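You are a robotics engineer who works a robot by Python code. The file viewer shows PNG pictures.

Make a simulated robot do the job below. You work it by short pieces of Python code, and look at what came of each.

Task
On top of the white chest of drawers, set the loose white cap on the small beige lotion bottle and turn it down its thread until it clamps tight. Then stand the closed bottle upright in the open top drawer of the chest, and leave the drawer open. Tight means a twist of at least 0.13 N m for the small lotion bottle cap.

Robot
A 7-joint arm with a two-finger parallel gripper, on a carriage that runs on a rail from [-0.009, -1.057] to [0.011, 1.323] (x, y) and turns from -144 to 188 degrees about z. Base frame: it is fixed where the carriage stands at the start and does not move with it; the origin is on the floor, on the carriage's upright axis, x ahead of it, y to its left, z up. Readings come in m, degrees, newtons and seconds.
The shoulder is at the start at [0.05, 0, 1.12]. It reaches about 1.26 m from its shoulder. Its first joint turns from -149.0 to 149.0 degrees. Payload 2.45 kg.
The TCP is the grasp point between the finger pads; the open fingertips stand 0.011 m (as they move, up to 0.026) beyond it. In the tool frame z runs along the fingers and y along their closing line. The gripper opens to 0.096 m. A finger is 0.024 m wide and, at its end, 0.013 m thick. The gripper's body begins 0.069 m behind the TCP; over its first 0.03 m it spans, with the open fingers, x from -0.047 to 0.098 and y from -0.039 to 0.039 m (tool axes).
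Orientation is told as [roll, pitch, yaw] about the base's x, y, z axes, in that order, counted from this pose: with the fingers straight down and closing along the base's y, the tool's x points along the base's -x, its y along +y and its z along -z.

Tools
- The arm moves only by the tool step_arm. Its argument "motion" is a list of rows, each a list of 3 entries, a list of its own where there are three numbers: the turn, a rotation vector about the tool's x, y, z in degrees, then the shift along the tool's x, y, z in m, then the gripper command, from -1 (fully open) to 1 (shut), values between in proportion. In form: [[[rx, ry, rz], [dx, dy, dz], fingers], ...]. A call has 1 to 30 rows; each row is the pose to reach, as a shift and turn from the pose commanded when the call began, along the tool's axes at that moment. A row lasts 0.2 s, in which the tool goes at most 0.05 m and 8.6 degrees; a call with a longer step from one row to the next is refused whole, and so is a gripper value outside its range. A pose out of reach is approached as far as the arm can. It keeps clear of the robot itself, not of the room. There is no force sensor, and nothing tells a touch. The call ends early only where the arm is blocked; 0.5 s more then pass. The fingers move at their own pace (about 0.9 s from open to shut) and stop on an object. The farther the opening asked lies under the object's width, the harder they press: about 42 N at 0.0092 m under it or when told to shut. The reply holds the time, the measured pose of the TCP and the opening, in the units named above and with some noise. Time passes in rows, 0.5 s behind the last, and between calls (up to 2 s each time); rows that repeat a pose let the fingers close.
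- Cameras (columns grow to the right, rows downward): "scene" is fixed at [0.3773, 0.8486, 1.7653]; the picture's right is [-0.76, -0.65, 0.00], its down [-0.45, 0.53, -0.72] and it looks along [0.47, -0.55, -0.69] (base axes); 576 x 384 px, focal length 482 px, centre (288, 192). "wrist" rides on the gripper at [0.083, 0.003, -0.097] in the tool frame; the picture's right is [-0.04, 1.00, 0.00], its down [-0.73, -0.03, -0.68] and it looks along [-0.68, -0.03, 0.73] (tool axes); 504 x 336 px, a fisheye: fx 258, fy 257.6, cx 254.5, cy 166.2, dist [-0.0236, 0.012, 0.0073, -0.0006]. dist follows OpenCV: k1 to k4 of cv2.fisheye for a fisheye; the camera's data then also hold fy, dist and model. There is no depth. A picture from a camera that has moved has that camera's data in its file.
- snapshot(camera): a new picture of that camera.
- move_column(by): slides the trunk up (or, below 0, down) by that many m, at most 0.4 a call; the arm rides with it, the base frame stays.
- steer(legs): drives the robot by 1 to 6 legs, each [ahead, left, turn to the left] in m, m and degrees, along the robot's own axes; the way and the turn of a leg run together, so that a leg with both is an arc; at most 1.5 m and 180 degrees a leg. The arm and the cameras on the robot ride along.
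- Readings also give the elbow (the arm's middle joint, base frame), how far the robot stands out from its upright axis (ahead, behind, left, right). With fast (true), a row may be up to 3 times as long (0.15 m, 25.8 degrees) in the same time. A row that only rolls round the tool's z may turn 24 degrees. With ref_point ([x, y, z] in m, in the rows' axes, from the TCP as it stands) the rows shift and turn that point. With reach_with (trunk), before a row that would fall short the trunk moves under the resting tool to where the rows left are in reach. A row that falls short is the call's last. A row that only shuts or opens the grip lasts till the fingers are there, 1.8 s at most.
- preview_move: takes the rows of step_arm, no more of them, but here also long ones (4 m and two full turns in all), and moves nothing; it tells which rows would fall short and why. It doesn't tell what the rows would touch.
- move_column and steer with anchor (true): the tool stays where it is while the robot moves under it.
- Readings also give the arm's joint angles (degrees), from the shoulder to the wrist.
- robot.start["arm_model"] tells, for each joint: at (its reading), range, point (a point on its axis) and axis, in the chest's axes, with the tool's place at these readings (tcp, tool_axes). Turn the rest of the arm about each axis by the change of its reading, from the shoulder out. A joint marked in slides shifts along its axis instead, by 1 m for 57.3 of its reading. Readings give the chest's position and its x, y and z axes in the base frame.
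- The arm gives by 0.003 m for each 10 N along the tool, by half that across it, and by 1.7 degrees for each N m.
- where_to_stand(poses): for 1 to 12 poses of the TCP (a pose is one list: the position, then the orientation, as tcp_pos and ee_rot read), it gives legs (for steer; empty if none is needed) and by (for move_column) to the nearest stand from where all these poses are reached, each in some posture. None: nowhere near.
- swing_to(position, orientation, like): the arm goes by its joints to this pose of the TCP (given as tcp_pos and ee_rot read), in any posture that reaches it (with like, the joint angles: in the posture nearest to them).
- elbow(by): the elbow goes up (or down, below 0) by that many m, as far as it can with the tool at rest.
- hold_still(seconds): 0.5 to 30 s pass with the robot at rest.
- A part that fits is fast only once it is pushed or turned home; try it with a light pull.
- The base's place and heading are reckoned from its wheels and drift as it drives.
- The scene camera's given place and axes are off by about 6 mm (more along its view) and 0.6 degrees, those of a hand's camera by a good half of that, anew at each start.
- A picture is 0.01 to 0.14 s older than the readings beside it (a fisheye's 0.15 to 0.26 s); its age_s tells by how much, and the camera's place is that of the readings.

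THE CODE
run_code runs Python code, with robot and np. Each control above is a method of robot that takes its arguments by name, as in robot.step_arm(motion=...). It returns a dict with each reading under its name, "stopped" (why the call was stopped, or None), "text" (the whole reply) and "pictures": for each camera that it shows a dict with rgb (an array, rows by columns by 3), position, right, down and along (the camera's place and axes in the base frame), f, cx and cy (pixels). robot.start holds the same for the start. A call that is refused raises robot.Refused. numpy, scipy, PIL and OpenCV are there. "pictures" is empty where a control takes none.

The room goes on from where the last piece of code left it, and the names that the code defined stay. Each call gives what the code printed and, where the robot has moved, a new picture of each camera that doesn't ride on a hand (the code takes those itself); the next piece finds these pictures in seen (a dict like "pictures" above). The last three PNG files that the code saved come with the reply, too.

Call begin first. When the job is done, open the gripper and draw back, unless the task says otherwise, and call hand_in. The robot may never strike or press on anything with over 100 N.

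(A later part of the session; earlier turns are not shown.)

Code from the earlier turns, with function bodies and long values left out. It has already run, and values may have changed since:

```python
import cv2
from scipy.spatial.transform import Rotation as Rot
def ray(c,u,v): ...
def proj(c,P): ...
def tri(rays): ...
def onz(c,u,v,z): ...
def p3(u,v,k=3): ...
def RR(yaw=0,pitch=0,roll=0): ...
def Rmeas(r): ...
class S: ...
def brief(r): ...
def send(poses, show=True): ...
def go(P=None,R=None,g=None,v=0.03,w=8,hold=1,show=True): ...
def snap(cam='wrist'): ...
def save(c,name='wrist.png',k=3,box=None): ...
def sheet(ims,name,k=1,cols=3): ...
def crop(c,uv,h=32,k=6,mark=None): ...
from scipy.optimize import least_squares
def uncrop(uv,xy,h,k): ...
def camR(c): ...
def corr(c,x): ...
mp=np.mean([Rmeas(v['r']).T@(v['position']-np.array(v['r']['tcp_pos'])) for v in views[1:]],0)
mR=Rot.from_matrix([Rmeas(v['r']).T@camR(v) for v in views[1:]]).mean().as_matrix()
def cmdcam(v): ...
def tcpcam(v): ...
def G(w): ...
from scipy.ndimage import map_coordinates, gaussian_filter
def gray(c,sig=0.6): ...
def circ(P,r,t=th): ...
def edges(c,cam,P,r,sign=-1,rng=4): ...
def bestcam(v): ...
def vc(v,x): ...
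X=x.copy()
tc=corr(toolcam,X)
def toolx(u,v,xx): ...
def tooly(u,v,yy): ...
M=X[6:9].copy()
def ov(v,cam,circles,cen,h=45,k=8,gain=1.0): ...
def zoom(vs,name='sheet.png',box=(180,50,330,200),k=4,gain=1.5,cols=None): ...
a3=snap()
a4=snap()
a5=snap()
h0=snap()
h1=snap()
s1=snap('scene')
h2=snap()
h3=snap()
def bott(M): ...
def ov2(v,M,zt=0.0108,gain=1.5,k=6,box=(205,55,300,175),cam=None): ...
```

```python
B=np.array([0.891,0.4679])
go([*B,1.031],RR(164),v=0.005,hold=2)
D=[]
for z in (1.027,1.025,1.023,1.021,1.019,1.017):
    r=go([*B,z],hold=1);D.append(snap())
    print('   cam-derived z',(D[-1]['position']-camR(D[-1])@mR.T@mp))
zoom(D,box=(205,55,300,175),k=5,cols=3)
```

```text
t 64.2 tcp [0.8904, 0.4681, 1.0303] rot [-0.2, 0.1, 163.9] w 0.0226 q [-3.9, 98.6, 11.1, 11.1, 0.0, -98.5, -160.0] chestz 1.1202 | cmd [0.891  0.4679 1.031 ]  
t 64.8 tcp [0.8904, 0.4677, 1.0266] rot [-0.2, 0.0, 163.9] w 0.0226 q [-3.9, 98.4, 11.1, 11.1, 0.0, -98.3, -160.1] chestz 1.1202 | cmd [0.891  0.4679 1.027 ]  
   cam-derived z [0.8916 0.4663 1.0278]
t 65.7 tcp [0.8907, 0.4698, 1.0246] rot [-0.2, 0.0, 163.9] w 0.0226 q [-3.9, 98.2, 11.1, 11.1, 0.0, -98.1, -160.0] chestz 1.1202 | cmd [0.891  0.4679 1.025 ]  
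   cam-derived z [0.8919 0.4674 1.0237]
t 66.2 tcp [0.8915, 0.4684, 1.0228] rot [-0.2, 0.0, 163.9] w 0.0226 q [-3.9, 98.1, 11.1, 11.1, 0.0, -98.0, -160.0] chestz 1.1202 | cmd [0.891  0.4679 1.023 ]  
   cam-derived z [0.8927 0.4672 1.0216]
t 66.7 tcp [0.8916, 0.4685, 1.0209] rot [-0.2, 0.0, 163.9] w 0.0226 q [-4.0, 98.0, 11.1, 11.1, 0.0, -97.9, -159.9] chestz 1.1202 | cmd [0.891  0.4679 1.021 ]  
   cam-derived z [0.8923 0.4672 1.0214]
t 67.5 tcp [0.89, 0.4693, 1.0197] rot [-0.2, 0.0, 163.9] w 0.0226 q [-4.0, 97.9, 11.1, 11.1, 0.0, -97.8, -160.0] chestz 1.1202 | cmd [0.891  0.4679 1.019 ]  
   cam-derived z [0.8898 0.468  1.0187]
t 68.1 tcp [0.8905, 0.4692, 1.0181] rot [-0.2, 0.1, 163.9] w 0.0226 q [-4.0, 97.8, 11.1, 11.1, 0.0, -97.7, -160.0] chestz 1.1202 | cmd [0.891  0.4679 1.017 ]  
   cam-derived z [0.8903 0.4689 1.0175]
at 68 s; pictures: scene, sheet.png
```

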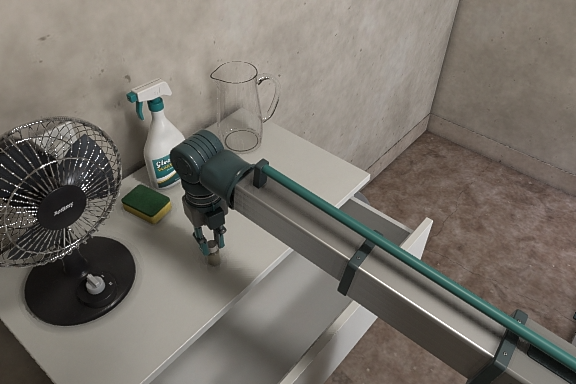

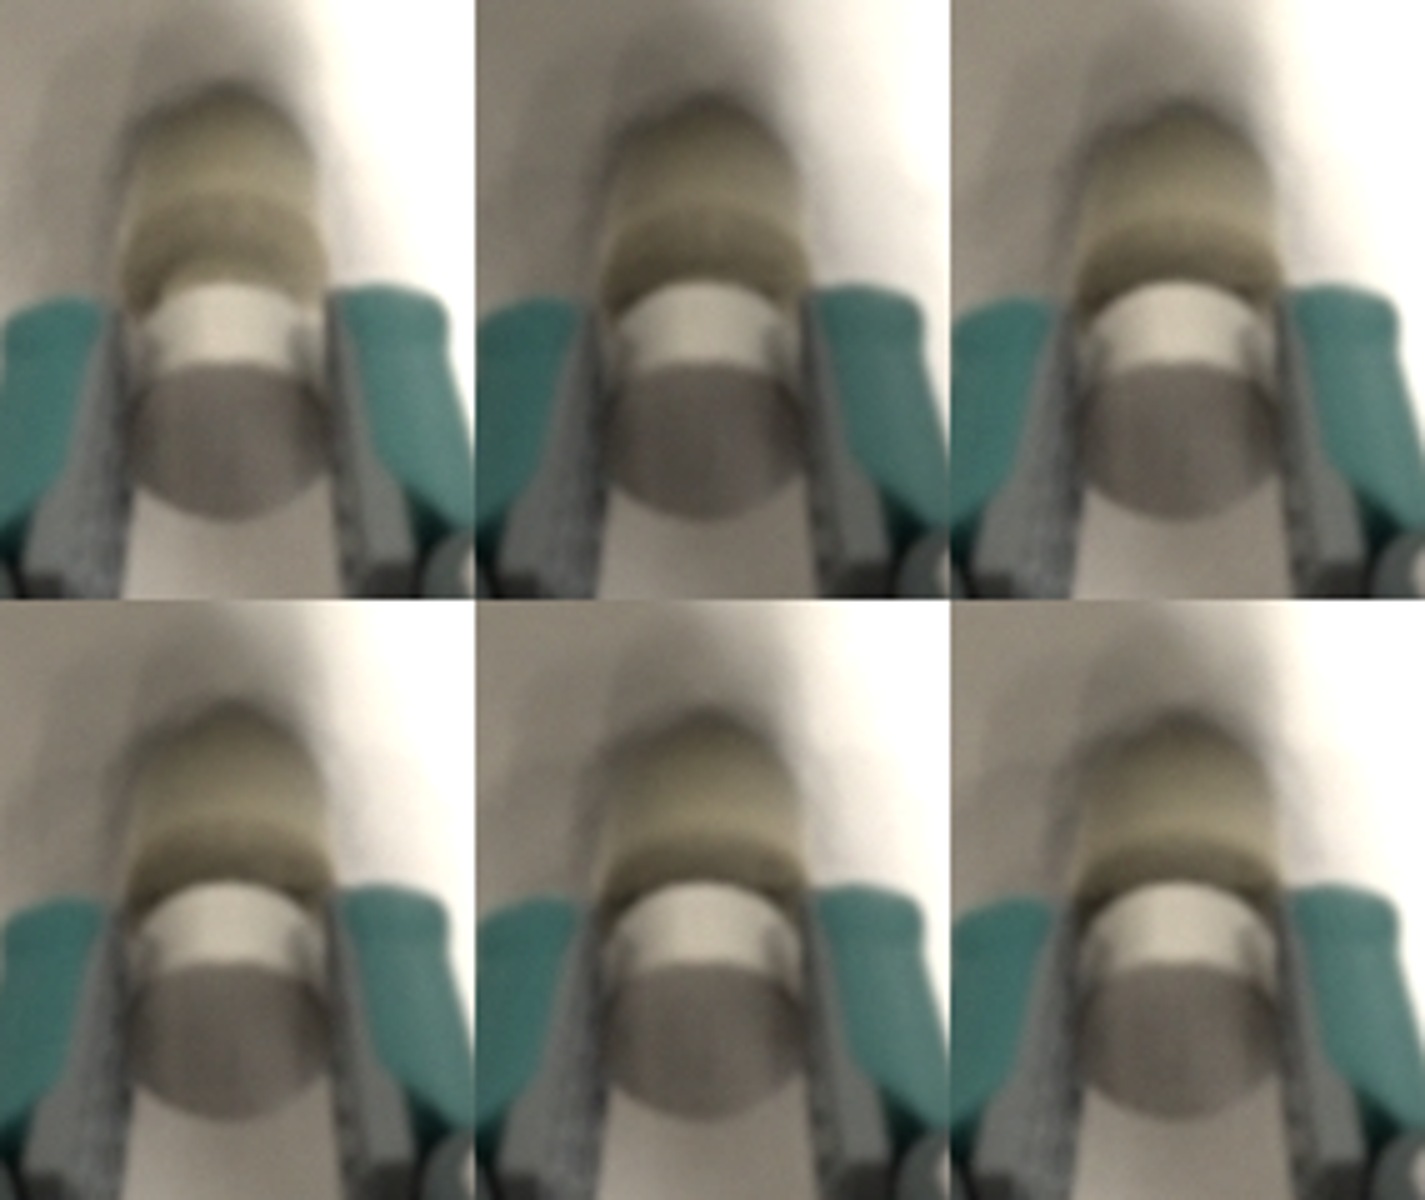

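```python
def shift(a,b,box,hp=4):
    def f(c):
        g=np.log(gray(c,0.8)+5);return (g-gaussian_filter(g,hp))
    A,Bb=f(a),f(b);yy,xx=np.mgrid[box[1]:box[3],box[0]:box[2]];T=A[yy,xx];T=(T-T.mean())/T.std()
    def rs(d):
        I=map_coordinates(Bb,[yy+d[1],xx+d[0]],order=3,mode='nearest');I=(I-I.mean())/I.std();return (I-T).ravel()
    best=min([(np.sum(rs([0,dy])**2),dy) for dy in range(-6,7)])[1]
    return least_squares(rs,[0.01,best+0.01],diff_step=None).x
def camz(v): return v['position']-camR(v)@mR.T@mp
for z in (1.015,1.013):
    r=go([*B,z],hold=2);D.append(snap())
for v in D:
    print(v['cmdP'][2],v['r']['tcp_pos'][2],camz(v)[2].round(4),'bottle',shift(D[-1],v,(228,68,276,106)),'cap',shift(D[-1],v,(234,120,268,165)))
zoom(D[-3:],box=(205,55,300,175),k=5,cols=3)
save(D[-1])
```

```text
t 68.7 tcp [0.8903, 0.4692, 1.0181] rot [-0.2, 0.1, 163.9] w 0.0226 q [-4.0, 97.8, 11.1, 11.1, 0.0, -97.6, -160.0] chestz 1.1203 | cmd [0.891  0.4679 1.015 ]  
t 69.4 tcp [0.8901, 0.4692, 1.018] rot [-0.1, 0.3, 163.9] w 0.0226 q [-4.0, 97.7, 11.1, 11.1, 0.0, -97.5, -160.0] chestz 1.1201 | cmd [0.891  0.4679 1.013 ]  
1.027 1.0266 1.0278 bottle [-1.0854 -6.0208] cap [ 0.2286 -0.0142]
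1.025 1.0246 1.0237 bottle [ 0.1553 -3.6339] cap [ 0.1845 -0.0131]
1.023 1.0228 1.0216 bottle [-0.0235 -2.1754] cap [ 0.1095 -0.0057]
1.021 1.0209 1.0214 bottle [ 0.0006 -1.9921] cap [0.1161 0.0081]
1.019 1.0197 1.0187 bottle [-0.1348 -0.4729] cap [0.0256 0.0086]
1.017 1.0181 1.0175 bottle [-0.0585 -0.0145] cap [0.0268 0.0416]
1.015 1.0181 1.0174 bottle [-0.0499 -0.0223] cap [0.0035 0.0123]
1.013 1.018 1.0185 bottle [ 0. -0.] cap [-0. -0.]
at 69 s; pictures: scene, sheet.png, wrist.png
```

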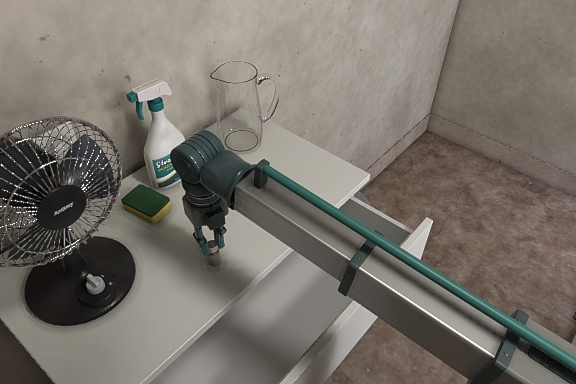

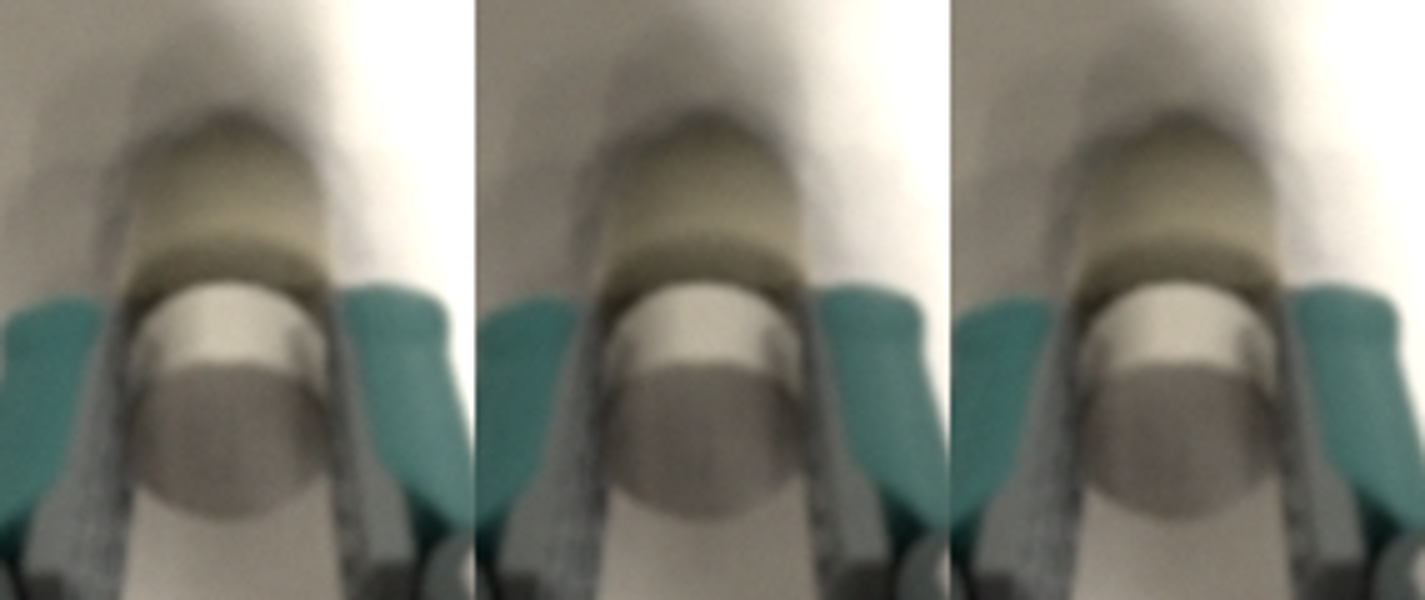

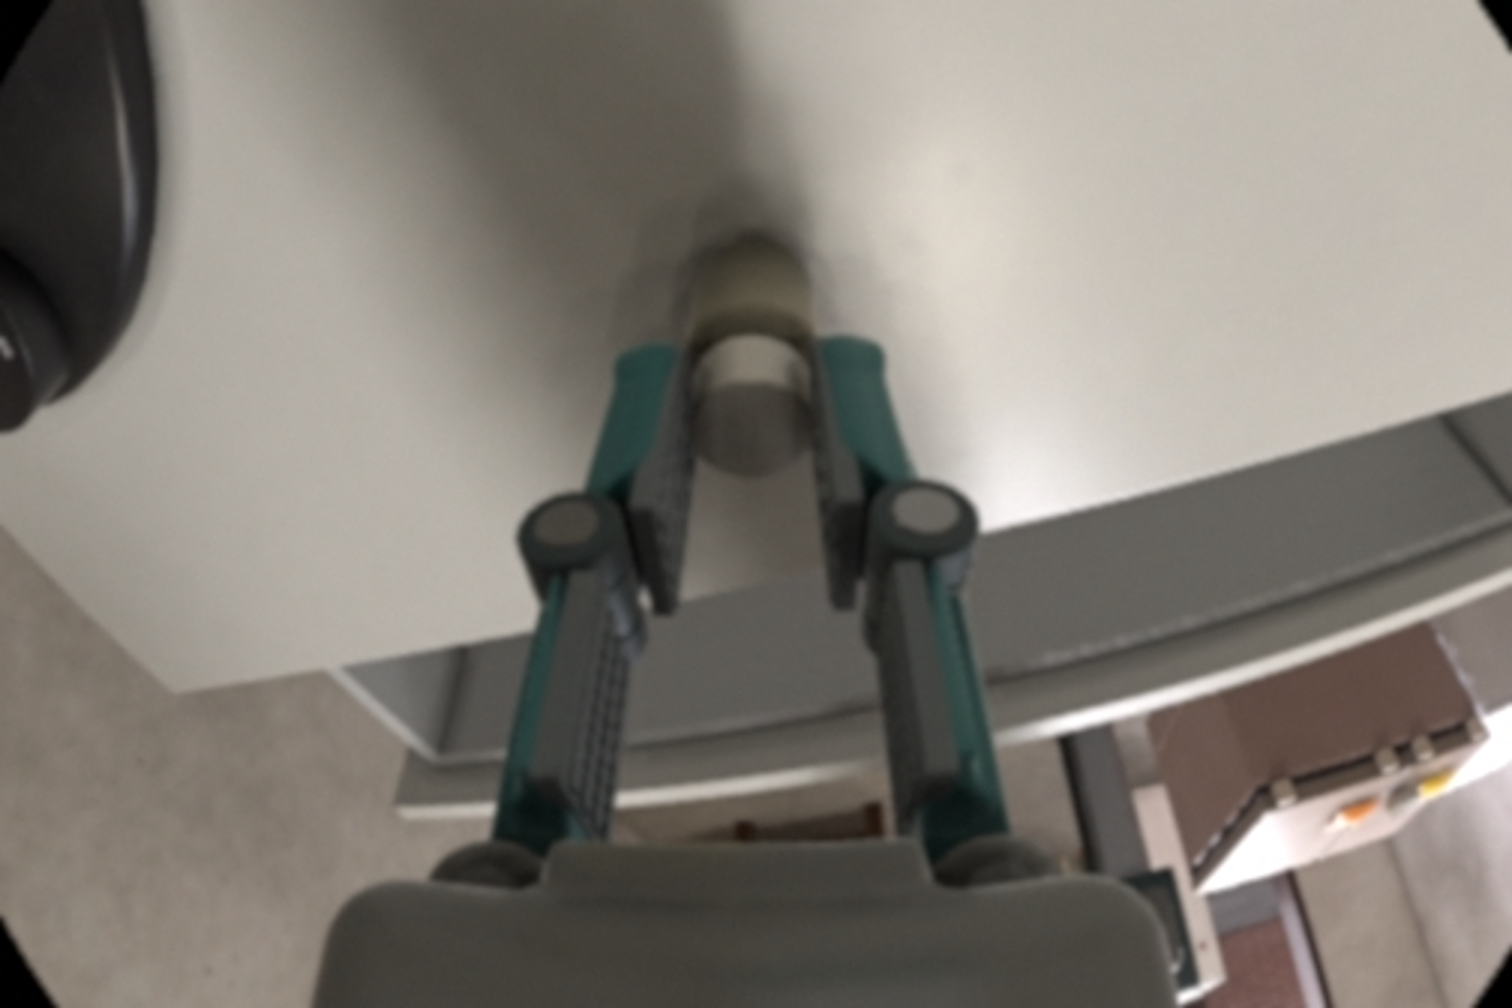

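```python
ref=D[-1];T=[]
def log(v):
    Rt=camR(v)@mR.T;e=Rot.from_matrix(Rt@v['cmdR'].T).as_rotvec(degrees=True)
    print('   cam',camz(v).round(4),'roterr',e.round(2),'bottle',shift(ref,v,(232,92,272,108)).round(2),'cap',shift(ref,v,(234,120,268,165)).round(2))
for i,yaw in enumerate((134,104,74,44)):
    r=go([*B,1.013-0.0002*(i+1)],RR(yaw),w=6,hold=1);T.append(snap());log(T[-1])
    if r['stopped']:break
zoom([ref]+T,box=(205,55,300,175),k=4,gain=1.3)
```

```text
t 71.0 tcp [0.8905, 0.4692, 1.0177] rot [-0.1, 0.0, 134.3] w 0.0226 q [-4.0, 97.7, 11.1, 11.1, 0.0, -97.6, -130.4] chestz 1.12 | cmd [0.891  0.4679 1.0128]  
   cam [0.8907 0.4681 1.0178] roterr [ 0.09 -0.15  0.31] bottle [-0.67  0.2 ] cap [0.28 0.11]
t 72.8 tcp [0.8894, 0.4692, 1.0177] rot [0.0, 0.1, 104.1] w 0.0226 q [-4.0, 97.7, 11.1, 11.1, -0.2, -97.7, -100.2] chestz 1.12 | cmd [0.891  0.4679 1.0126]  
   cam [0.891  0.4697 1.0172] roterr [-0.17  0.02  0.05] bottle [-0.51  0.1 ] cap [0.24 0.08]
t 74.3 tcp [0.889, 0.4675, 1.0171] rot [-0.4, 0.0, 74.2] w 0.0226 q [-4.0, 97.7, 11.0, 11.0, 0.0, -97.3, -70.3] chestz 1.12 | cmd [0.891  0.4679 1.0124]  
   cam [0.8907 0.4679 1.0173] roterr [ 0.   -0.46  0.17] bottle [-1.6   1.68] cap [0.15 0.3 ]
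t 76.0 tcp [0.8909, 0.4686, 1.0159] rot [-0.1, 0.2, 44.2] w 0.0226 q [-4.0, 97.6, 11.1, 11.1, -0.2, -97.8, -40.2] chestz 1.12 | cmd [0.891  0.4679 1.0122]  
   cam [0.8909 0.4692 1.0167] roterr [-0.24  0.13  0.16] bottle [-1.9   2.48] cap [-0.2   0.54]
at 76 s; pictures: scene, sheet.png
```

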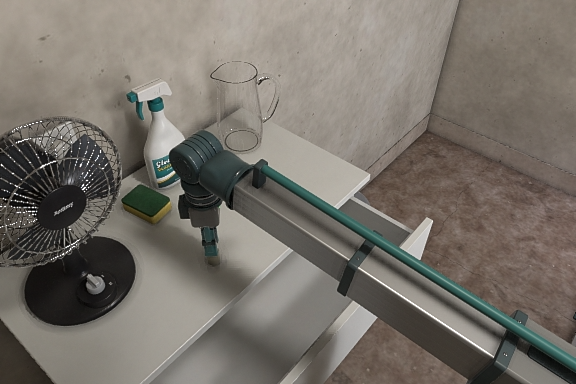

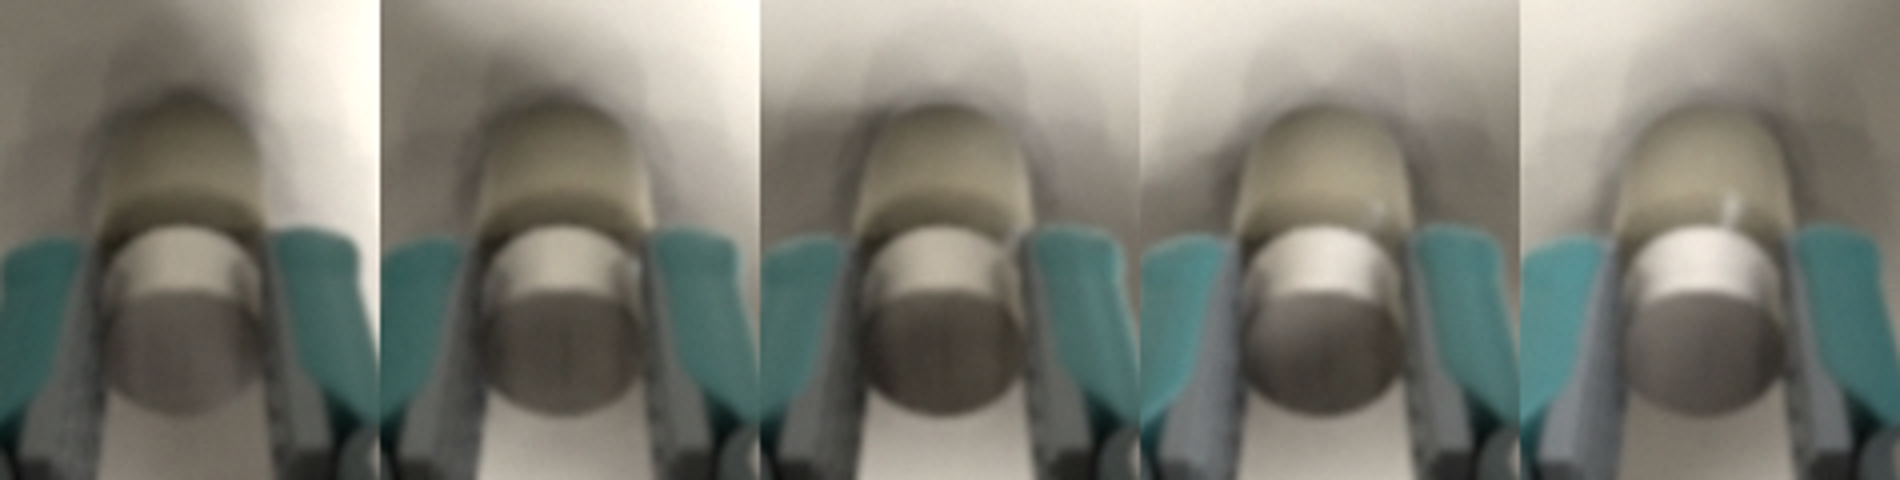

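```python
for i,yaw in enumerate((14,-16,-46,-76)):
    r=go([*B,1.012-0.0003*(i+1)],RR(yaw),w=6,hold=1);T.append(snap());log(T[-1])
    if r['stopped']:break
zoom(T[-5:],box=(205,55,300,175),k=4,gain=1.3)
```

```text
t 77.6 tcp [0.8908, 0.4681, 1.0155] rot [0.1, -0.1, 14.2] w 0.0226 q [-3.9, 97.6, 11.1, 11.1, 0.1, -97.6, -10.3] chestz 1.12 | cmd [0.891  0.4679 1.0117]  
   cam [0.8908 0.468  1.016 ] roterr [ 0.18 -0.04  0.11] bottle [-1.24  2.61] cap [0.57 0.53]
t 79.1 tcp [0.8917, 0.4683, 1.016] rot [0.2, -0.2, -15.7] w 0.0226 q [-3.9, 97.6, 11.1, 11.1, 0.1, -97.5, 19.6] chestz 1.1201 | cmd [0.891  0.4679 1.0114]  
   cam [0.8907 0.4694 1.0154] roterr [ 0.14 -0.18  0.24] bottle [0.13 2.45] cap [0.96 0.19]
t 80.8 tcp [0.8918, 0.4688, 1.0157] rot [0.0, -0.2, -46.0] w 0.0226 q [-4.0, 97.6, 11.1, 11.1, -0.2, -97.6, 49.9] chestz 1.12 | cmd [0.891  0.4679 1.0111]  
   cam [0.891  0.4691 1.016 ] roterr [-0.07 -0.06 -0.06] bottle [-1.05  1.33] cap [ 0.55 -0.24]
t 82.6 tcp [0.8911, 0.4685, 1.0159] rot [0.3, 0.1, -75.8] w 0.0226 q [-4.0, 97.6, 11.1, 11.1, 0.0, -97.4, 79.7] chestz 1.12 | cmd [0.891  0.4679 1.0108]  
   cam [0.892  0.4686 1.0142] roterr [ 0.11 -0.21  0.16] bottle [-1.12  1.35] cap [ 0.42 -0.37]
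at 83 s; pictures: scene, sheet.png
```

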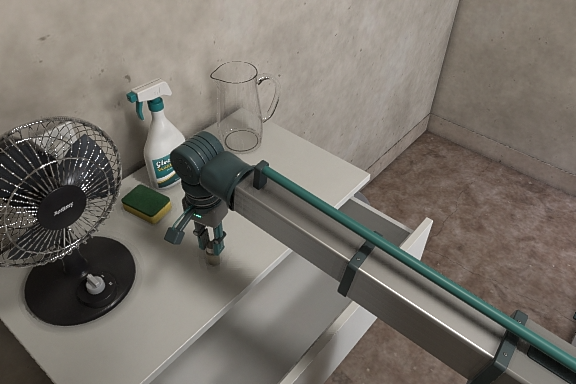

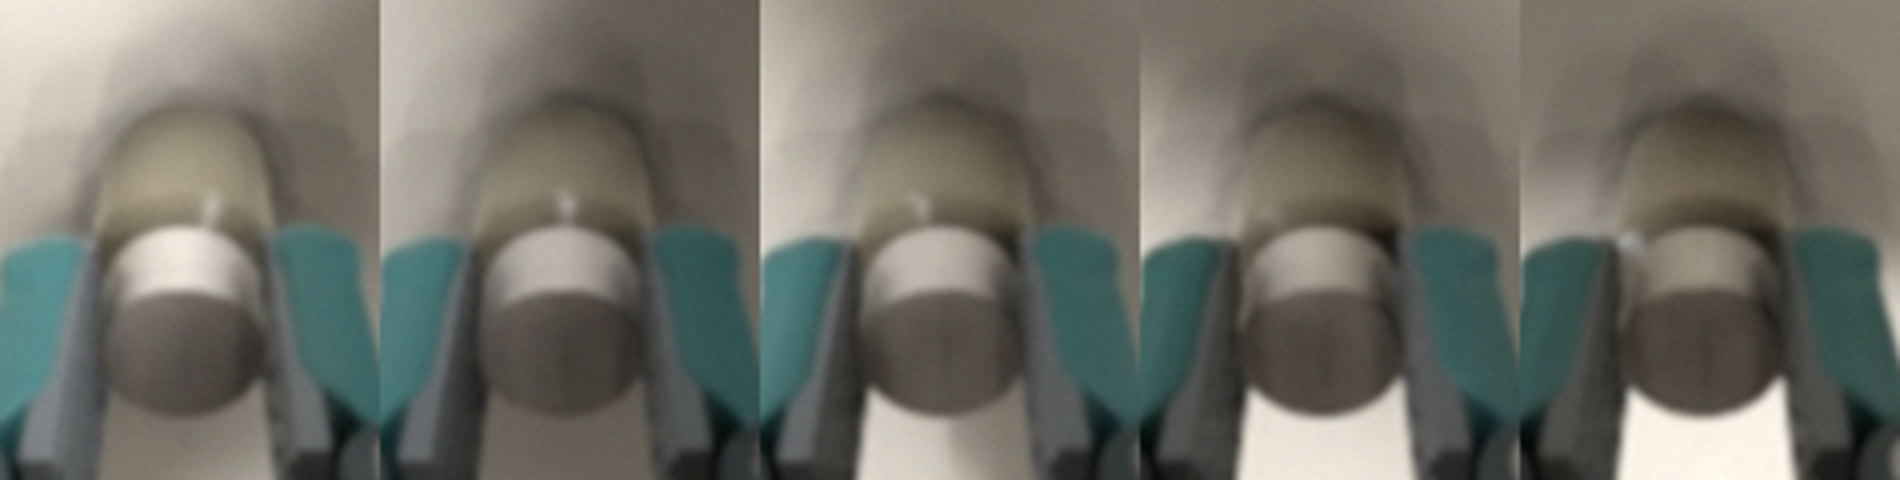

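```python
go([*B,1.0155],hold=2);u0=snap()
go(g=G(0.026),hold=1,show=False);go(g=G(0.040),hold=1)
go(R=RR(44),w=12 if False else 8,hold=1);u1=snap()
go(R=RR(164),hold=2);u2=snap();su=snap('scene')
zoom([u0,u1,u2],box=(195,55,310,175),k=5,gain=1.3)
save(su,'crop.png',k=12,box=(175,205,250,280))
```

```text
t 83.7 tcp [0.8921, 0.4696, 1.0161] rot [0.0, 0.1, -75.9] w 0.0226 q [-3.9, 97.6, 11.1, 11.1, 0.2, -97.6, 79.8] chestz 1.1207 | cmd [0.891  0.4679 1.0155]  
t 85.4 tcp [0.8921, 0.4694, 1.0164] rot [0.0, 0.1, -75.9] w 0.0403 q [-3.9, 97.6, 11.1, 11.1, 0.2, -97.6, 79.8] chestz 1.1207 | cmd [0.891  0.4679 1.0155]  
t 89.1 tcp [0.8914, 0.4687, 1.0157] rot [0.1, 0.2, 44.1] w 0.0403 q [-4.0, 97.7, 11.1, 11.1, 0.0, -97.9, -40.2] chestz 1.1207 | cmd [0.891  0.4679 1.0155]  
t 92.9 tcp [0.8901, 0.4691, 1.0148] rot [0.0, -0.2, 164.0] w 0.0403 q [-4.0, 97.6, 11.1, 11.1, 0.0, -97.7, -160.2] chestz 1.1207 | cmd [0.891  0.4679 1.0155]
at 93 s; pictures: scene, sheet.png, crop.png
```

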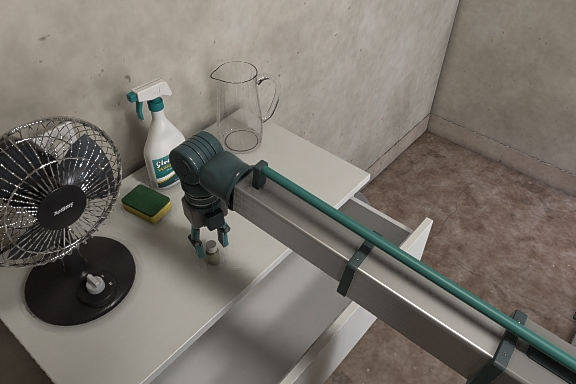

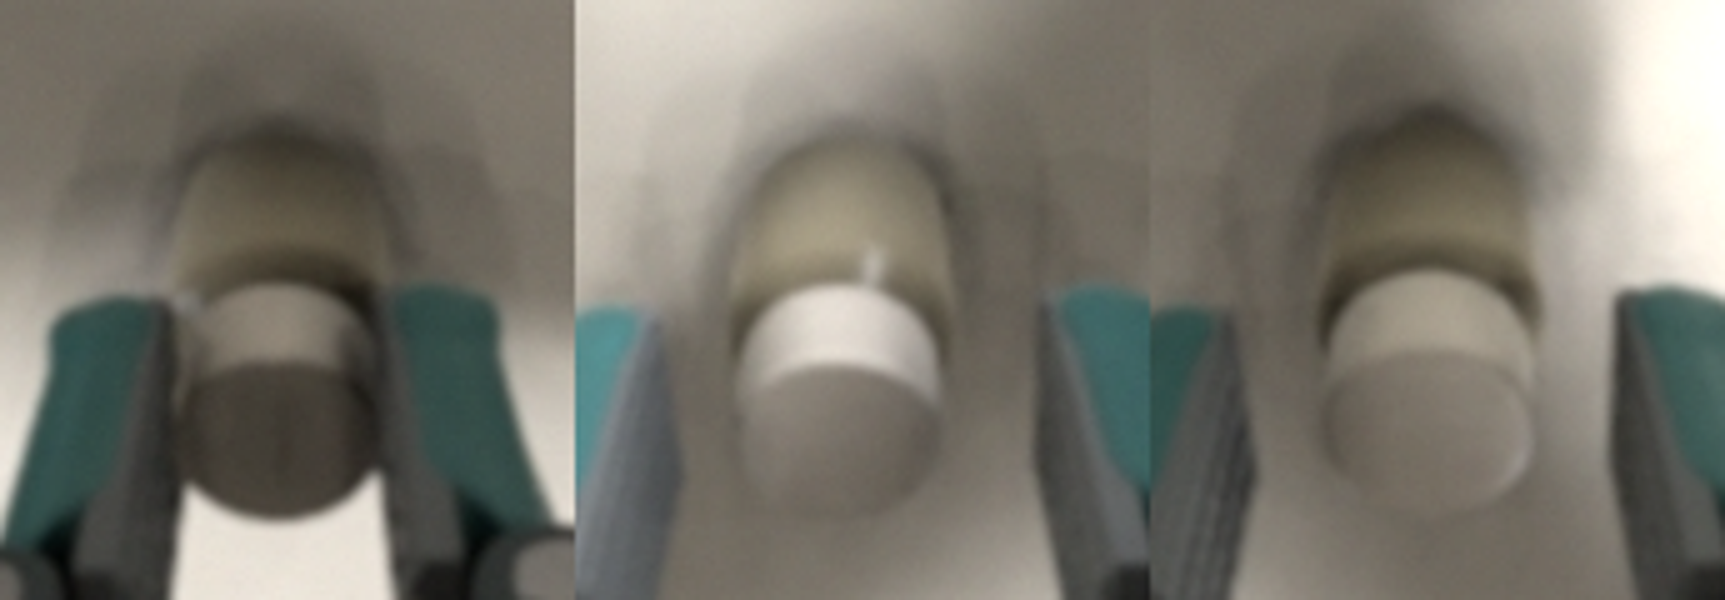

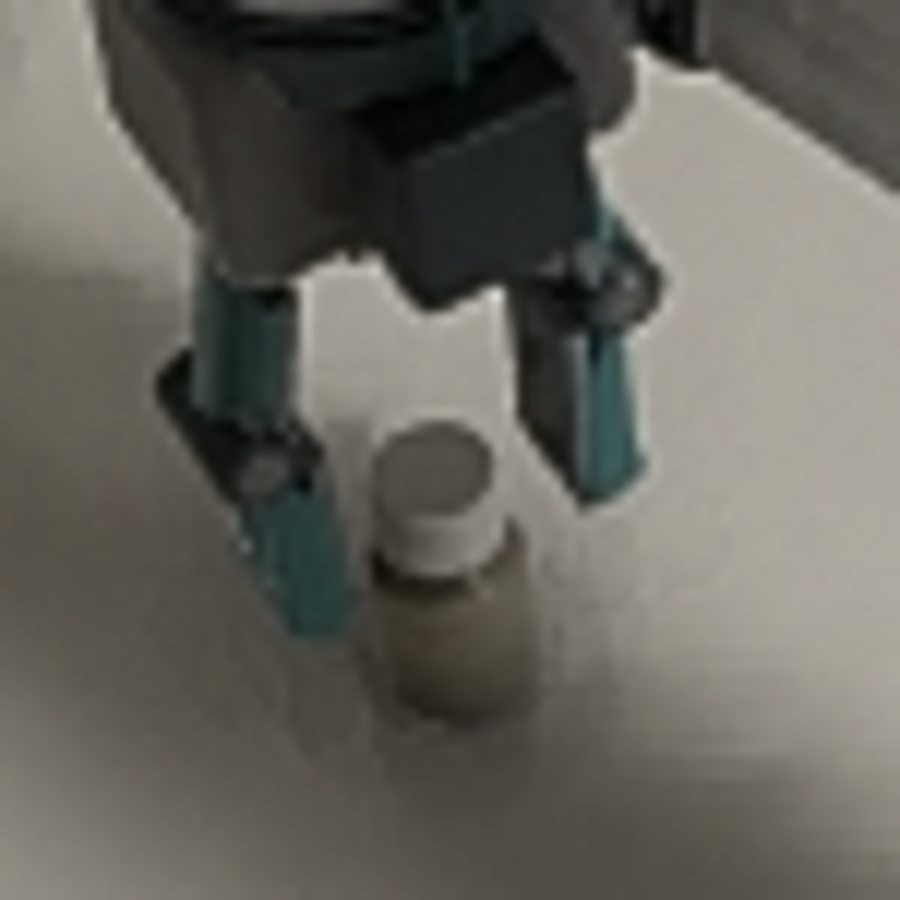

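```python
B=np.array([0.8916,0.4673])
go([*B,1.0150],hold=2);u3=snap()
for wd in (0.030,0.024,0.020): go(g=G(wd),hold=1,show=False)
go(g=1.0,hold=2);ref=snap();log(ref)
go([*B,1.012],hold=1,show=False);go([*B,1.009],hold=2);T2=[snap()];log(T2[-1])
for i,yaw in enumerate((149,134,119,104,89,74)):
    r=go([*B,1.009-0.00015*(i+1)],RR(yaw),w=4,hold=1);T2.append(snap());log(T2[-1])
    if r['stopped']:break
zoom([u3,ref]+T2[::2],box=(205,55,300,175),k=4,gain=1.3,cols=3)
```

```text
t 93.6 tcp [0.8905, 0.4682, 1.0146] rot [0.0, -0.2, 163.9] w 0.0403 q [-4.0, 97.6, 11.1, 11.1, 0.0, -97.7, -160.2] chestz 1.1207 | cmd [0.8916 0.4673 1.015 ]  
t 97.2 tcp [0.8905, 0.4682, 1.0147] rot [0.0, -0.2, 163.9] w 0.0221 q [-4.0, 97.6, 11.1, 11.1, 0.0, -97.7, -160.2] chestz 1.1207 | cmd [0.8916 0.4673 1.015 ]  
   cam [0.8905 0.4681 1.0147] roterr [-0.13  0.16  0.  ] bottle [ 0. -0.] cap [ 0. -0.]
t 98.4 tcp [0.8906, 0.4682, 1.0144] rot [-0.1, -0.2, 163.9] w 0.0221 q [-4.0, 97.5, 11.1, 11.1, 0.0, -97.6, -160.2] chestz 1.1195 | cmd [0.8916 0.4673 1.009 ]  
   cam [0.8906 0.4681 1.0145] roterr [-0.12  0.16  0.  ] bottle [ 0.01 -0.01] cap [ 0.   -0.01]
t 99.7 tcp [0.8903, 0.4687, 1.0143] rot [0.1, 0.3, 149.4] w 0.0221 q [-4.0, 97.5, 11.1, 11.1, -0.2, -97.3, -145.5] chestz 1.1194 | cmd [0.8916 0.4673 1.0088]  
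   cam [0.8917 0.4678 1.0159] roterr [-0.11 -0.34  0.48] bottle [-0.15 -0.15] cap [-0.02  0.17]
t 100.9 tcp [0.8915, 0.4681, 1.0142] rot [0.1, 0.2, 134.3] w 0.0221 q [-4.0, 97.5, 11.1, 11.1, -0.2, -97.6, -130.4] chestz 1.1194 | cmd [0.8916 0.4673 1.0087]  
   cam [0.8928 0.4679 1.0159] roterr [-0.25 -0.04  0.36] bottle [-0.71 -0.01] cap [0.23 0.18]
t 102.2 tcp [0.8913, 0.4676, 1.0142] rot [-0.1, 0.2, 119.4] w 0.0221 q [-4.0, 97.5, 11.1, 11.1, -0.1, -97.3, -115.6] chestz 1.1194 | cmd [0.8916 0.4673 1.0085]  
   cam [0.8915 0.4675 1.0146] roterr [-0.19 -0.32  0.43] bottle [-0.86 -0.22] cap [0.28 0.03]
t 103.5 tcp [0.8914, 0.4681, 1.0142] rot [-0.2, 0.2, 104.3] w 0.0221 q [-4.0, 97.5, 11.1, 11.1, -0.2, -97.4, -100.5] chestz 1.1194 | cmd [0.8916 0.4673 1.0084]  
   cam [0.891  0.4672 1.014 ] roterr [-0.23 -0.12  0.38] bottle [-0.9  -0.06] cap [0.25 0.09]
t 105.0 tcp [0.8913, 0.4686, 1.0145] rot [-0.2, 0.1, 89.4] w 0.0221 q [-3.9, 97.5, 11.1, 11.1, -0.1, -97.4, -85.5] chestz 1.1194 | cmd [0.8916 0.4673 1.0082]  
   cam [0.8922 0.4673 1.015 ] roterr [-0.04 -0.27  0.39] bottle [-1.59  0.6 ] cap [0.33 0.28]
t 106.2 tcp [0.8911, 0.4689, 1.0145] rot [-0.2, 0.2, 74.5] w 0.0221 q [-4.0, 97.5, 11.1, 11.1, -0.2, -97.5, -70.6] chestz 1.1194 | cmd [0.8916 0.4673 1.0081]  
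   cam [0.8908 0.4686 1.015 ] roterr [-0.21  0.    0.44] bottle [-1.65  1.08] cap [0.3  0.37]
at 106 s; pictures: scene, sheet.png
```

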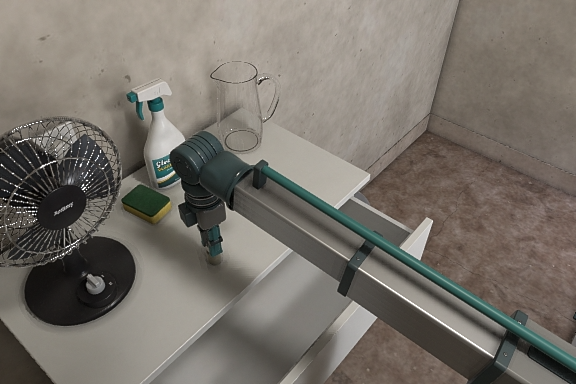

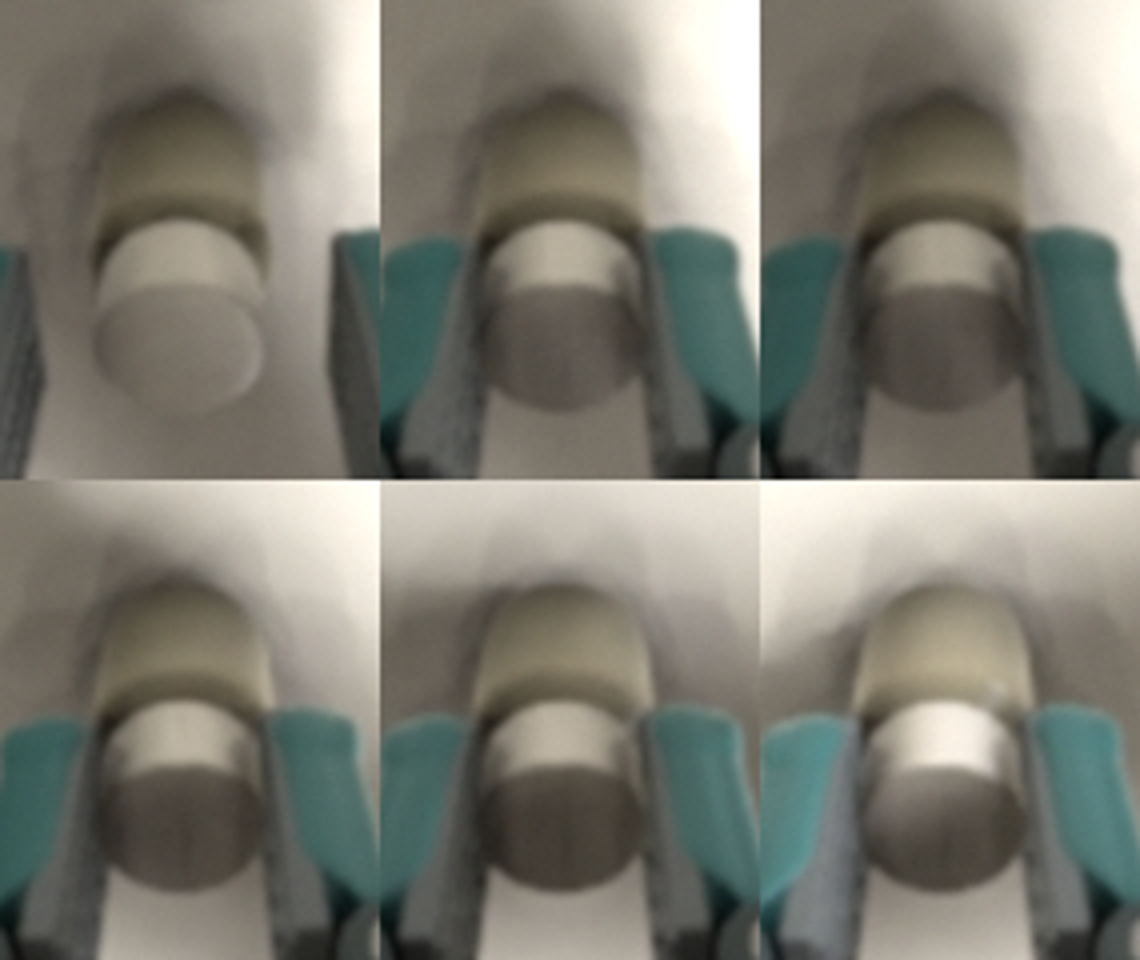

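```python
def depthpt(cam,u,v):
    o,d=ray(cam,u,v);best=3.0
    if d[2]<0:
        t=(0.954-o[2])/d[2];p=o+t*d
        if 0.795<p[0]<1.25 and 0.03<p[1]<0.82: return p
        t=(0.90-o[2])/d[2];p=o+t*d
        if 0.60<p[0]<0.80 and 0.04<p[1]<0.81: return p
        best=min(best,-o[2]/d[2])
    if d[0]>0: best=min(best,(1.26-o[0])/d[0])
    return o+best*d
mask=np.full((336,504),255,np.uint8)
cv2.fillPoly(mask,[np.array([[205,60],[300,60],[345,165],[360,270],[395,285],[405,336],[95,336],[100,285],[138,270],[155,165]])],0)
yy,xx=np.mgrid[:336,:504];mask[np.hypot(xx-254,yy-166)>262]=0;mask[:8]=0;mask[-8:]=0;mask[:,:8]=0;mask[:,-8:]=0
def track(a,b,verbose=False):
    cam=corr(bestcam(a),X)
    A=np.log(gray(a,0.8)+8);Bb=np.log(gray(b,0.8)+8);A=A-gaussian_filter(A,5);Bb=Bb-gaussian_filter(Bb,5)
    gm=np.hypot(*np.gradient(A));sel=(mask>0)&(gm>np.percentile(gm[mask>0],88))&((xx+yy)%2==0)
    vs,us=np.nonzero(sel);P=np.array([depthpt(cam,u+1e-6,v) for u,v in zip(us,vs)]);T_=A[vs,us]
    from scipy.ndimage import spline_filter
    Bs=spline_filter(Bb);c0_=a['cmdP']-[0,0,0]
    def rs(x):
        Rd=Rot.from_rotvec(x[3:],degrees=True).as_matrix();c=dict(cam)
        c['position']=c0_+x[:3]/1000+Rd@(cam['position']-c0_);c['right'],c['down'],c['along']=(Rd@camR(cam)).T
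        q=proj(c,P);return map_coordinates(Bs,[q[:,1],q[:,0]],order=3,prefilter=False,mode='nearest')-T_
    x0=np.r_[0,0,0,Rot.from_matrix(b['cmdR']@a['cmdR'].T).as_rotvec(degrees=True)]+1e-3
    so=least_squares(rs,x0,loss='soft_l1',f_scale=0.01,jac=lambda x:np.stack([(rs(x+e*0.01)-rs(x-e*0.01))/0.02 for e in np.eye(6)],1))
    return so.x.round(3),round(float(np.std(so.fun)/np.std(T_)),2)
A0=T2[-1]
robot.hold_still(seconds=1.0);A1=snap()
print('still',track(A0,A1))
go([*B,1.0148],hold=3);A2=snap();print('unpressed',track(A1,A2))
go(g=G(0.030),hold=3);A3=snap();print('open',track(A1,A3))
save(A3)
```

```text
still (array([ 0.207,  0.014, -0.113,  0.021,  0.037, -0.59 ]), 0.09)
t 108.1 tcp [0.8915, 0.4681, 1.0144] rot [0.0, 0.2, 74.3] w 0.0221 q [-4.0, 97.6, 11.1, 11.1, -0.2, -97.6, -70.3] chestz 1.119 | cmd [0.8916 0.4673 1.0148]  
unpressed (array([-0.393,  0.435,  0.151,  0.054,  0.061,  0.019]), 0.08)
t 109.3 tcp [0.8912, 0.4689, 1.0145] rot [0.0, 0.2, 74.3] w 0.0301 q [-4.0, 97.5, 11.1, 11.1, -0.1, -97.6, -70.3] chestz 1.1191 | cmd [0.8916 0.4673 1.0148]  
open (array([-0.782,  0.809, -0.723,  0.018,  0.065, -0.04 ]), 0.08)
at 109 s; pictures: scene, wrist.png
```

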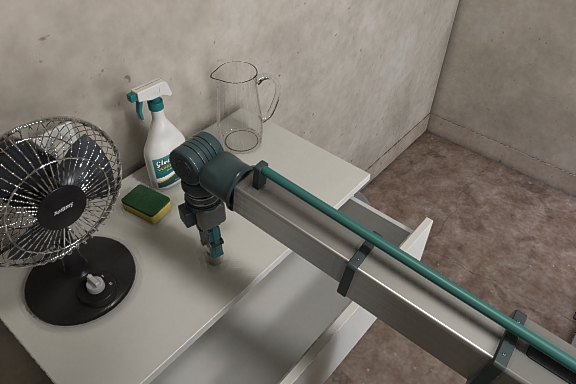

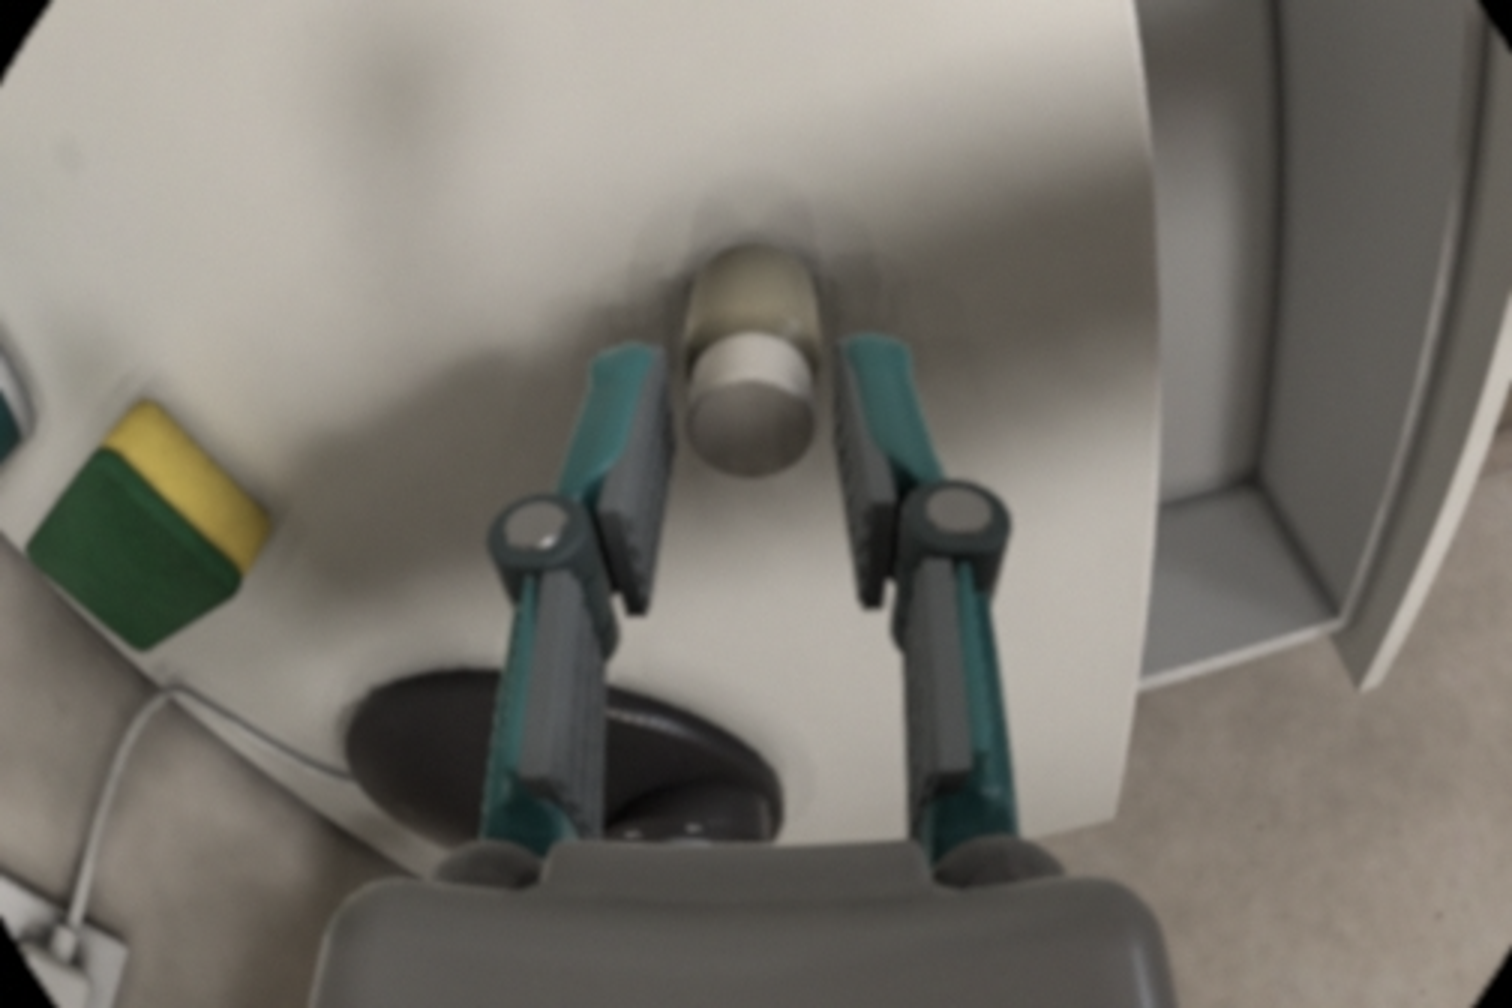

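```python
go([*B,1.0143],g=G(0.040),hold=1,show=False)
go(R=RR(104),hold=1);go(R=RR(89),w=4,hold=1);F89=snap()
go(R=RR(74),w=4,hold=1);F0=snap();log(F0)
r=robot.hold_still(seconds=1.0);S.last=r;brief(r);F1=snap();log(F1)
print('ages',A0['age_s'],A1['age_s'],F0['age_s'],F1['age_s'])
print('free settle',track(F0,F1))
print('loaded->free at once',track(A0,F0),track(T2[-2],F89))
print('loaded->free at rest',track(A1,F1))
print(A1['r']['text'])
for v in (A0,A1,A2,A3,F0,F1): log(v)
```

```text
t 111.7 tcp [0.8921, 0.4677, 1.0138] rot [0.0, 0.2, 103.8] w 0.0401 q [-3.9, 97.5, 11.1, 11.1, -0.2, -97.5, -100.0] chestz 1.1191 | cmd [0.8916 0.4673 1.0143]  
t 112.9 tcp [0.8912, 0.4678, 1.0142] rot [0.0, 0.2, 89.1] w 0.0401 q [-4.0, 97.5, 11.1, 11.1, -0.2, -97.6, -85.3] chestz 1.1191 | cmd [0.8916 0.4673 1.0143]  
t 114.2 tcp [0.8926, 0.4681, 1.0151] rot [0.1, 0.2, 74.3] w 0.0401 q [-4.0, 97.6, 11.1, 11.1, -0.2, -97.7, -70.3] chestz 1.1191 | cmd [0.8916 0.4673 1.0143]  
   cam [0.8921 0.4688 1.0144] roterr [-0.21 -0.01  0.08] bottle [0.9  0.11] cap [ 2.82 -0.4 ]
t 115.2 tcp [0.8926, 0.468, 1.0151] rot [0.1, 0.2, 74.3] w 0.0401 q [-4.0, 97.6, 11.1, 11.1, -0.2, -97.7, -70.3] chestz 1.1191 | cmd [0.8916 0.4673 1.0143]  
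   cam [0.8921 0.4687 1.0145] roterr [-0.21 -0.01  0.1 ] bottle [0.72 0.48] cap [ 2.34 -0.13]
ages 0.182 0.18 0.197 0.195
free settle (array([-0.048, -0.473, -0.095,  0.098,  0.026, -0.648]), 0.15)
loaded->free at once (array([ 1.055,  0.823,  0.652, -0.075,  0.086, -0.013]), 0.11) (array([-0.429,  0.303, -0.488, -0.137,  0.074,  0.292]), 0.11)
loaded->free at rest (array([ 0.82 ,  0.367,  0.707, -0.003,  0.079, -0.076]), 0.08)
clock: 106.2
tcp_pos: [0.8911, 0.4689, 1.0145]
ee_rot: [-0.2, 0.2, 74.5]
grip_width: 0.0221
joint angles: [-4.0, 97.5, 11.1, 11.1, -0.2, -97.5, -70.6]
elbow: [0.7934, 0.4596, 1.2149]
joints allow a turn about the tool's z of: [240.0, -100.0]
trunk travel left (down, up): [-0.625, 0.085]
robot x, y, heading: [0.0037, 0.4143, -0.1]
stands out: [0.929, 0.218, 1.122, 1.68]
chest position: [0.0019, 0.4113, 1.1194]
chest axes: [[1.0, -0.0015, 0.0011], [0.0015, 1.0, 0.0001], [-0.0011, -0.0001, 1.0]]
   cam [0.8908 0.4686 1.015 ] roterr [-0.21  0.    0.44] bottle [-1.65  1.08] cap [0.3  0.37]
   cam [0.8912 0.4682 1.0145] roterr [-0.19 -0.03  0.26] bottle [-1.69  1.08] cap [0.22 0.38]
   cam [0.8904 0.4689 1.0152] roterr [-0.2   0.02  0.27] bottle [-1.61  1.01] cap [0.26 0.38]
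   cam [0.8899 0.4687 1.0145] roterr [-0.15  0.05  0.27] bottle [-1.56  1.89] cap [0.52 1.52]
   cam [0.8921 0.4688 1.0144] roterr [-0.21 -0.01  0.08] bottle [0.9  0.11] cap [ 2.82 -0.4 ]
   cam [0.8921 0.4687 1.0145] roterr [-0.21 -0.01  0.1 ] bottle [0.72 0.48] cap [ 2.34 -0.13]
at 115 s; pictures: scene
```

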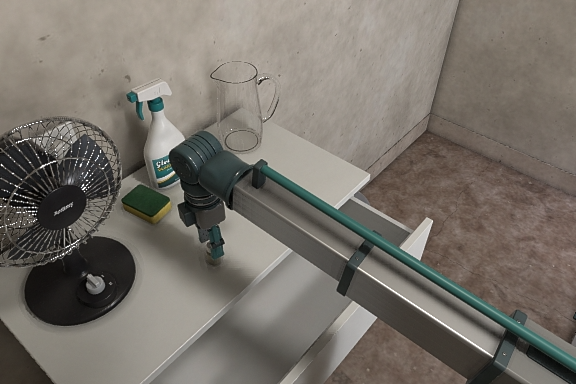

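```python
go([*B,1.0150],RR(164),hold=4);u4=snap()
print('u3->u4',track(u3,u4))
def rel(a,b):
    bo=shift(a,b,(232,74,272,106));sh=shift(a,b,(236,98,268,106));ca=shift(a,b,(238,108,266,114));print('base+shoulder',bo.round(2),'shoulder',sh.round(2),'cap lower edge',ca.round(2))
rel(u3,u4)
def prof(v,c0=247,c1=256): return gray(v,0.5)[70:165,c0:c1].mean(1)
import matplotlib; matplotlib.use('Agg')
import matplotlib.pyplot as plt
fig,ax=plt.subplots(2,1,figsize=(14,9))
for n,v in dict(start=D[-1],u2=u2,u3=u3,u4=u4).items():
    p=prof(v);ax[0].plot(np.arange(70,165),p,label=n);ax[1].plot(np.arange(70,165),np.gradient(np.log(p)),'.-',label=n)
ax[0].legend();ax[1].grid();plt.savefig('plot.png');plt.close()
zoom([D[-1],u3,u4],box=(215,65,290,170),k=8,gain=1.5)
```

```text
t 118.5 tcp [0.8931, 0.4687, 1.0137] rot [0.2, 0.1, 163.9] w 0.0401 q [-4.0, 97.6, 11.1, 11.1, -0.2, -97.5, -160.2] chestz 1.1191 | cmd [0.8916 0.4673 1.015 ]  
u3->u4 (array([ 0.877, -0.545, -0.519, -0.123, -0.23 ,  0.021]), 0.12)
base+shoulder [1.27 4.28] shoulder [1.26 4.59] cap lower edge [1.76 4.24]
Traceback (most recent call last):
  File "code28", line 8, in <module>
    import matplotlib; matplotlib.use('Agg')
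    ^^^^^^^^^^^^^^^^^
ModuleNotFoundError: No module named 'matplotlib'
at 119 s; pictures: scene
```

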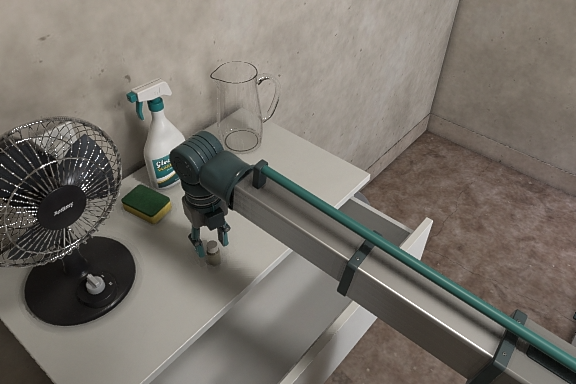

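```python
from scipy.ndimage import gaussian_filter1d
def edgerows(v,cc=251):
    p=np.log(gray(v,0.5)[:,cc-4:cc+5].mean(1));t=np.arange(70,168,0.05);q=map_coordinates(p,[t],order=3);d=np.gradient(gaussian_filter1d(q,12))/0.05
    return [(round(t[i],2),round(d[i],3)) for i in range(1,len(t)-1) if abs(d[i])>0.015 and abs(d[i])>abs(d[i-1]) and abs(d[i])>=abs(d[i+1])]
for n,v in dict(start=D[-1],u2=u2,u3=u3,u4=u4).items(): print(n,[(float(a),float(b)) for a,b in edgerows(v)])
zoom([D[-1],u3,u4],box=(215,65,290,170),k=8,gain=1.5)
```

```text
start [(76.6, -0.105), (84.85, 0.047), (86.35, 0.047), (92.5, 0.032), (95.65, 0.024), (103.4, -0.063), (111.1, 0.274), (127.2, -0.162), (158.5, 0.087)]
u2 [(75.6, -0.105), (84.65, 0.05), (91.4, 0.029), (93.45, 0.026), (96.1, 0.024), (103.9, -0.08), (108.65, 0.229), (124.5, -0.065), (157.65, -0.019)]
u3 [(76.3, -0.102), (81.6, 0.039), (85.2, 0.048), (93.05, 0.032), (98.15, 0.022), (104.6, -0.075), (109.6, 0.23), (125.4, -0.064), (131.1, -0.016), (157.7, -0.02)]
u4 [(80.25, -0.109), (86.4, 0.044), (90.8, 0.046), (96.4, 0.03), (101.05, 0.02), (101.85, 0.02), (108.75, -0.072), (113.9, 0.229), (129.6, -0.07), (162.1, -0.035)]
at 119 s; pictures: sheet.png
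```

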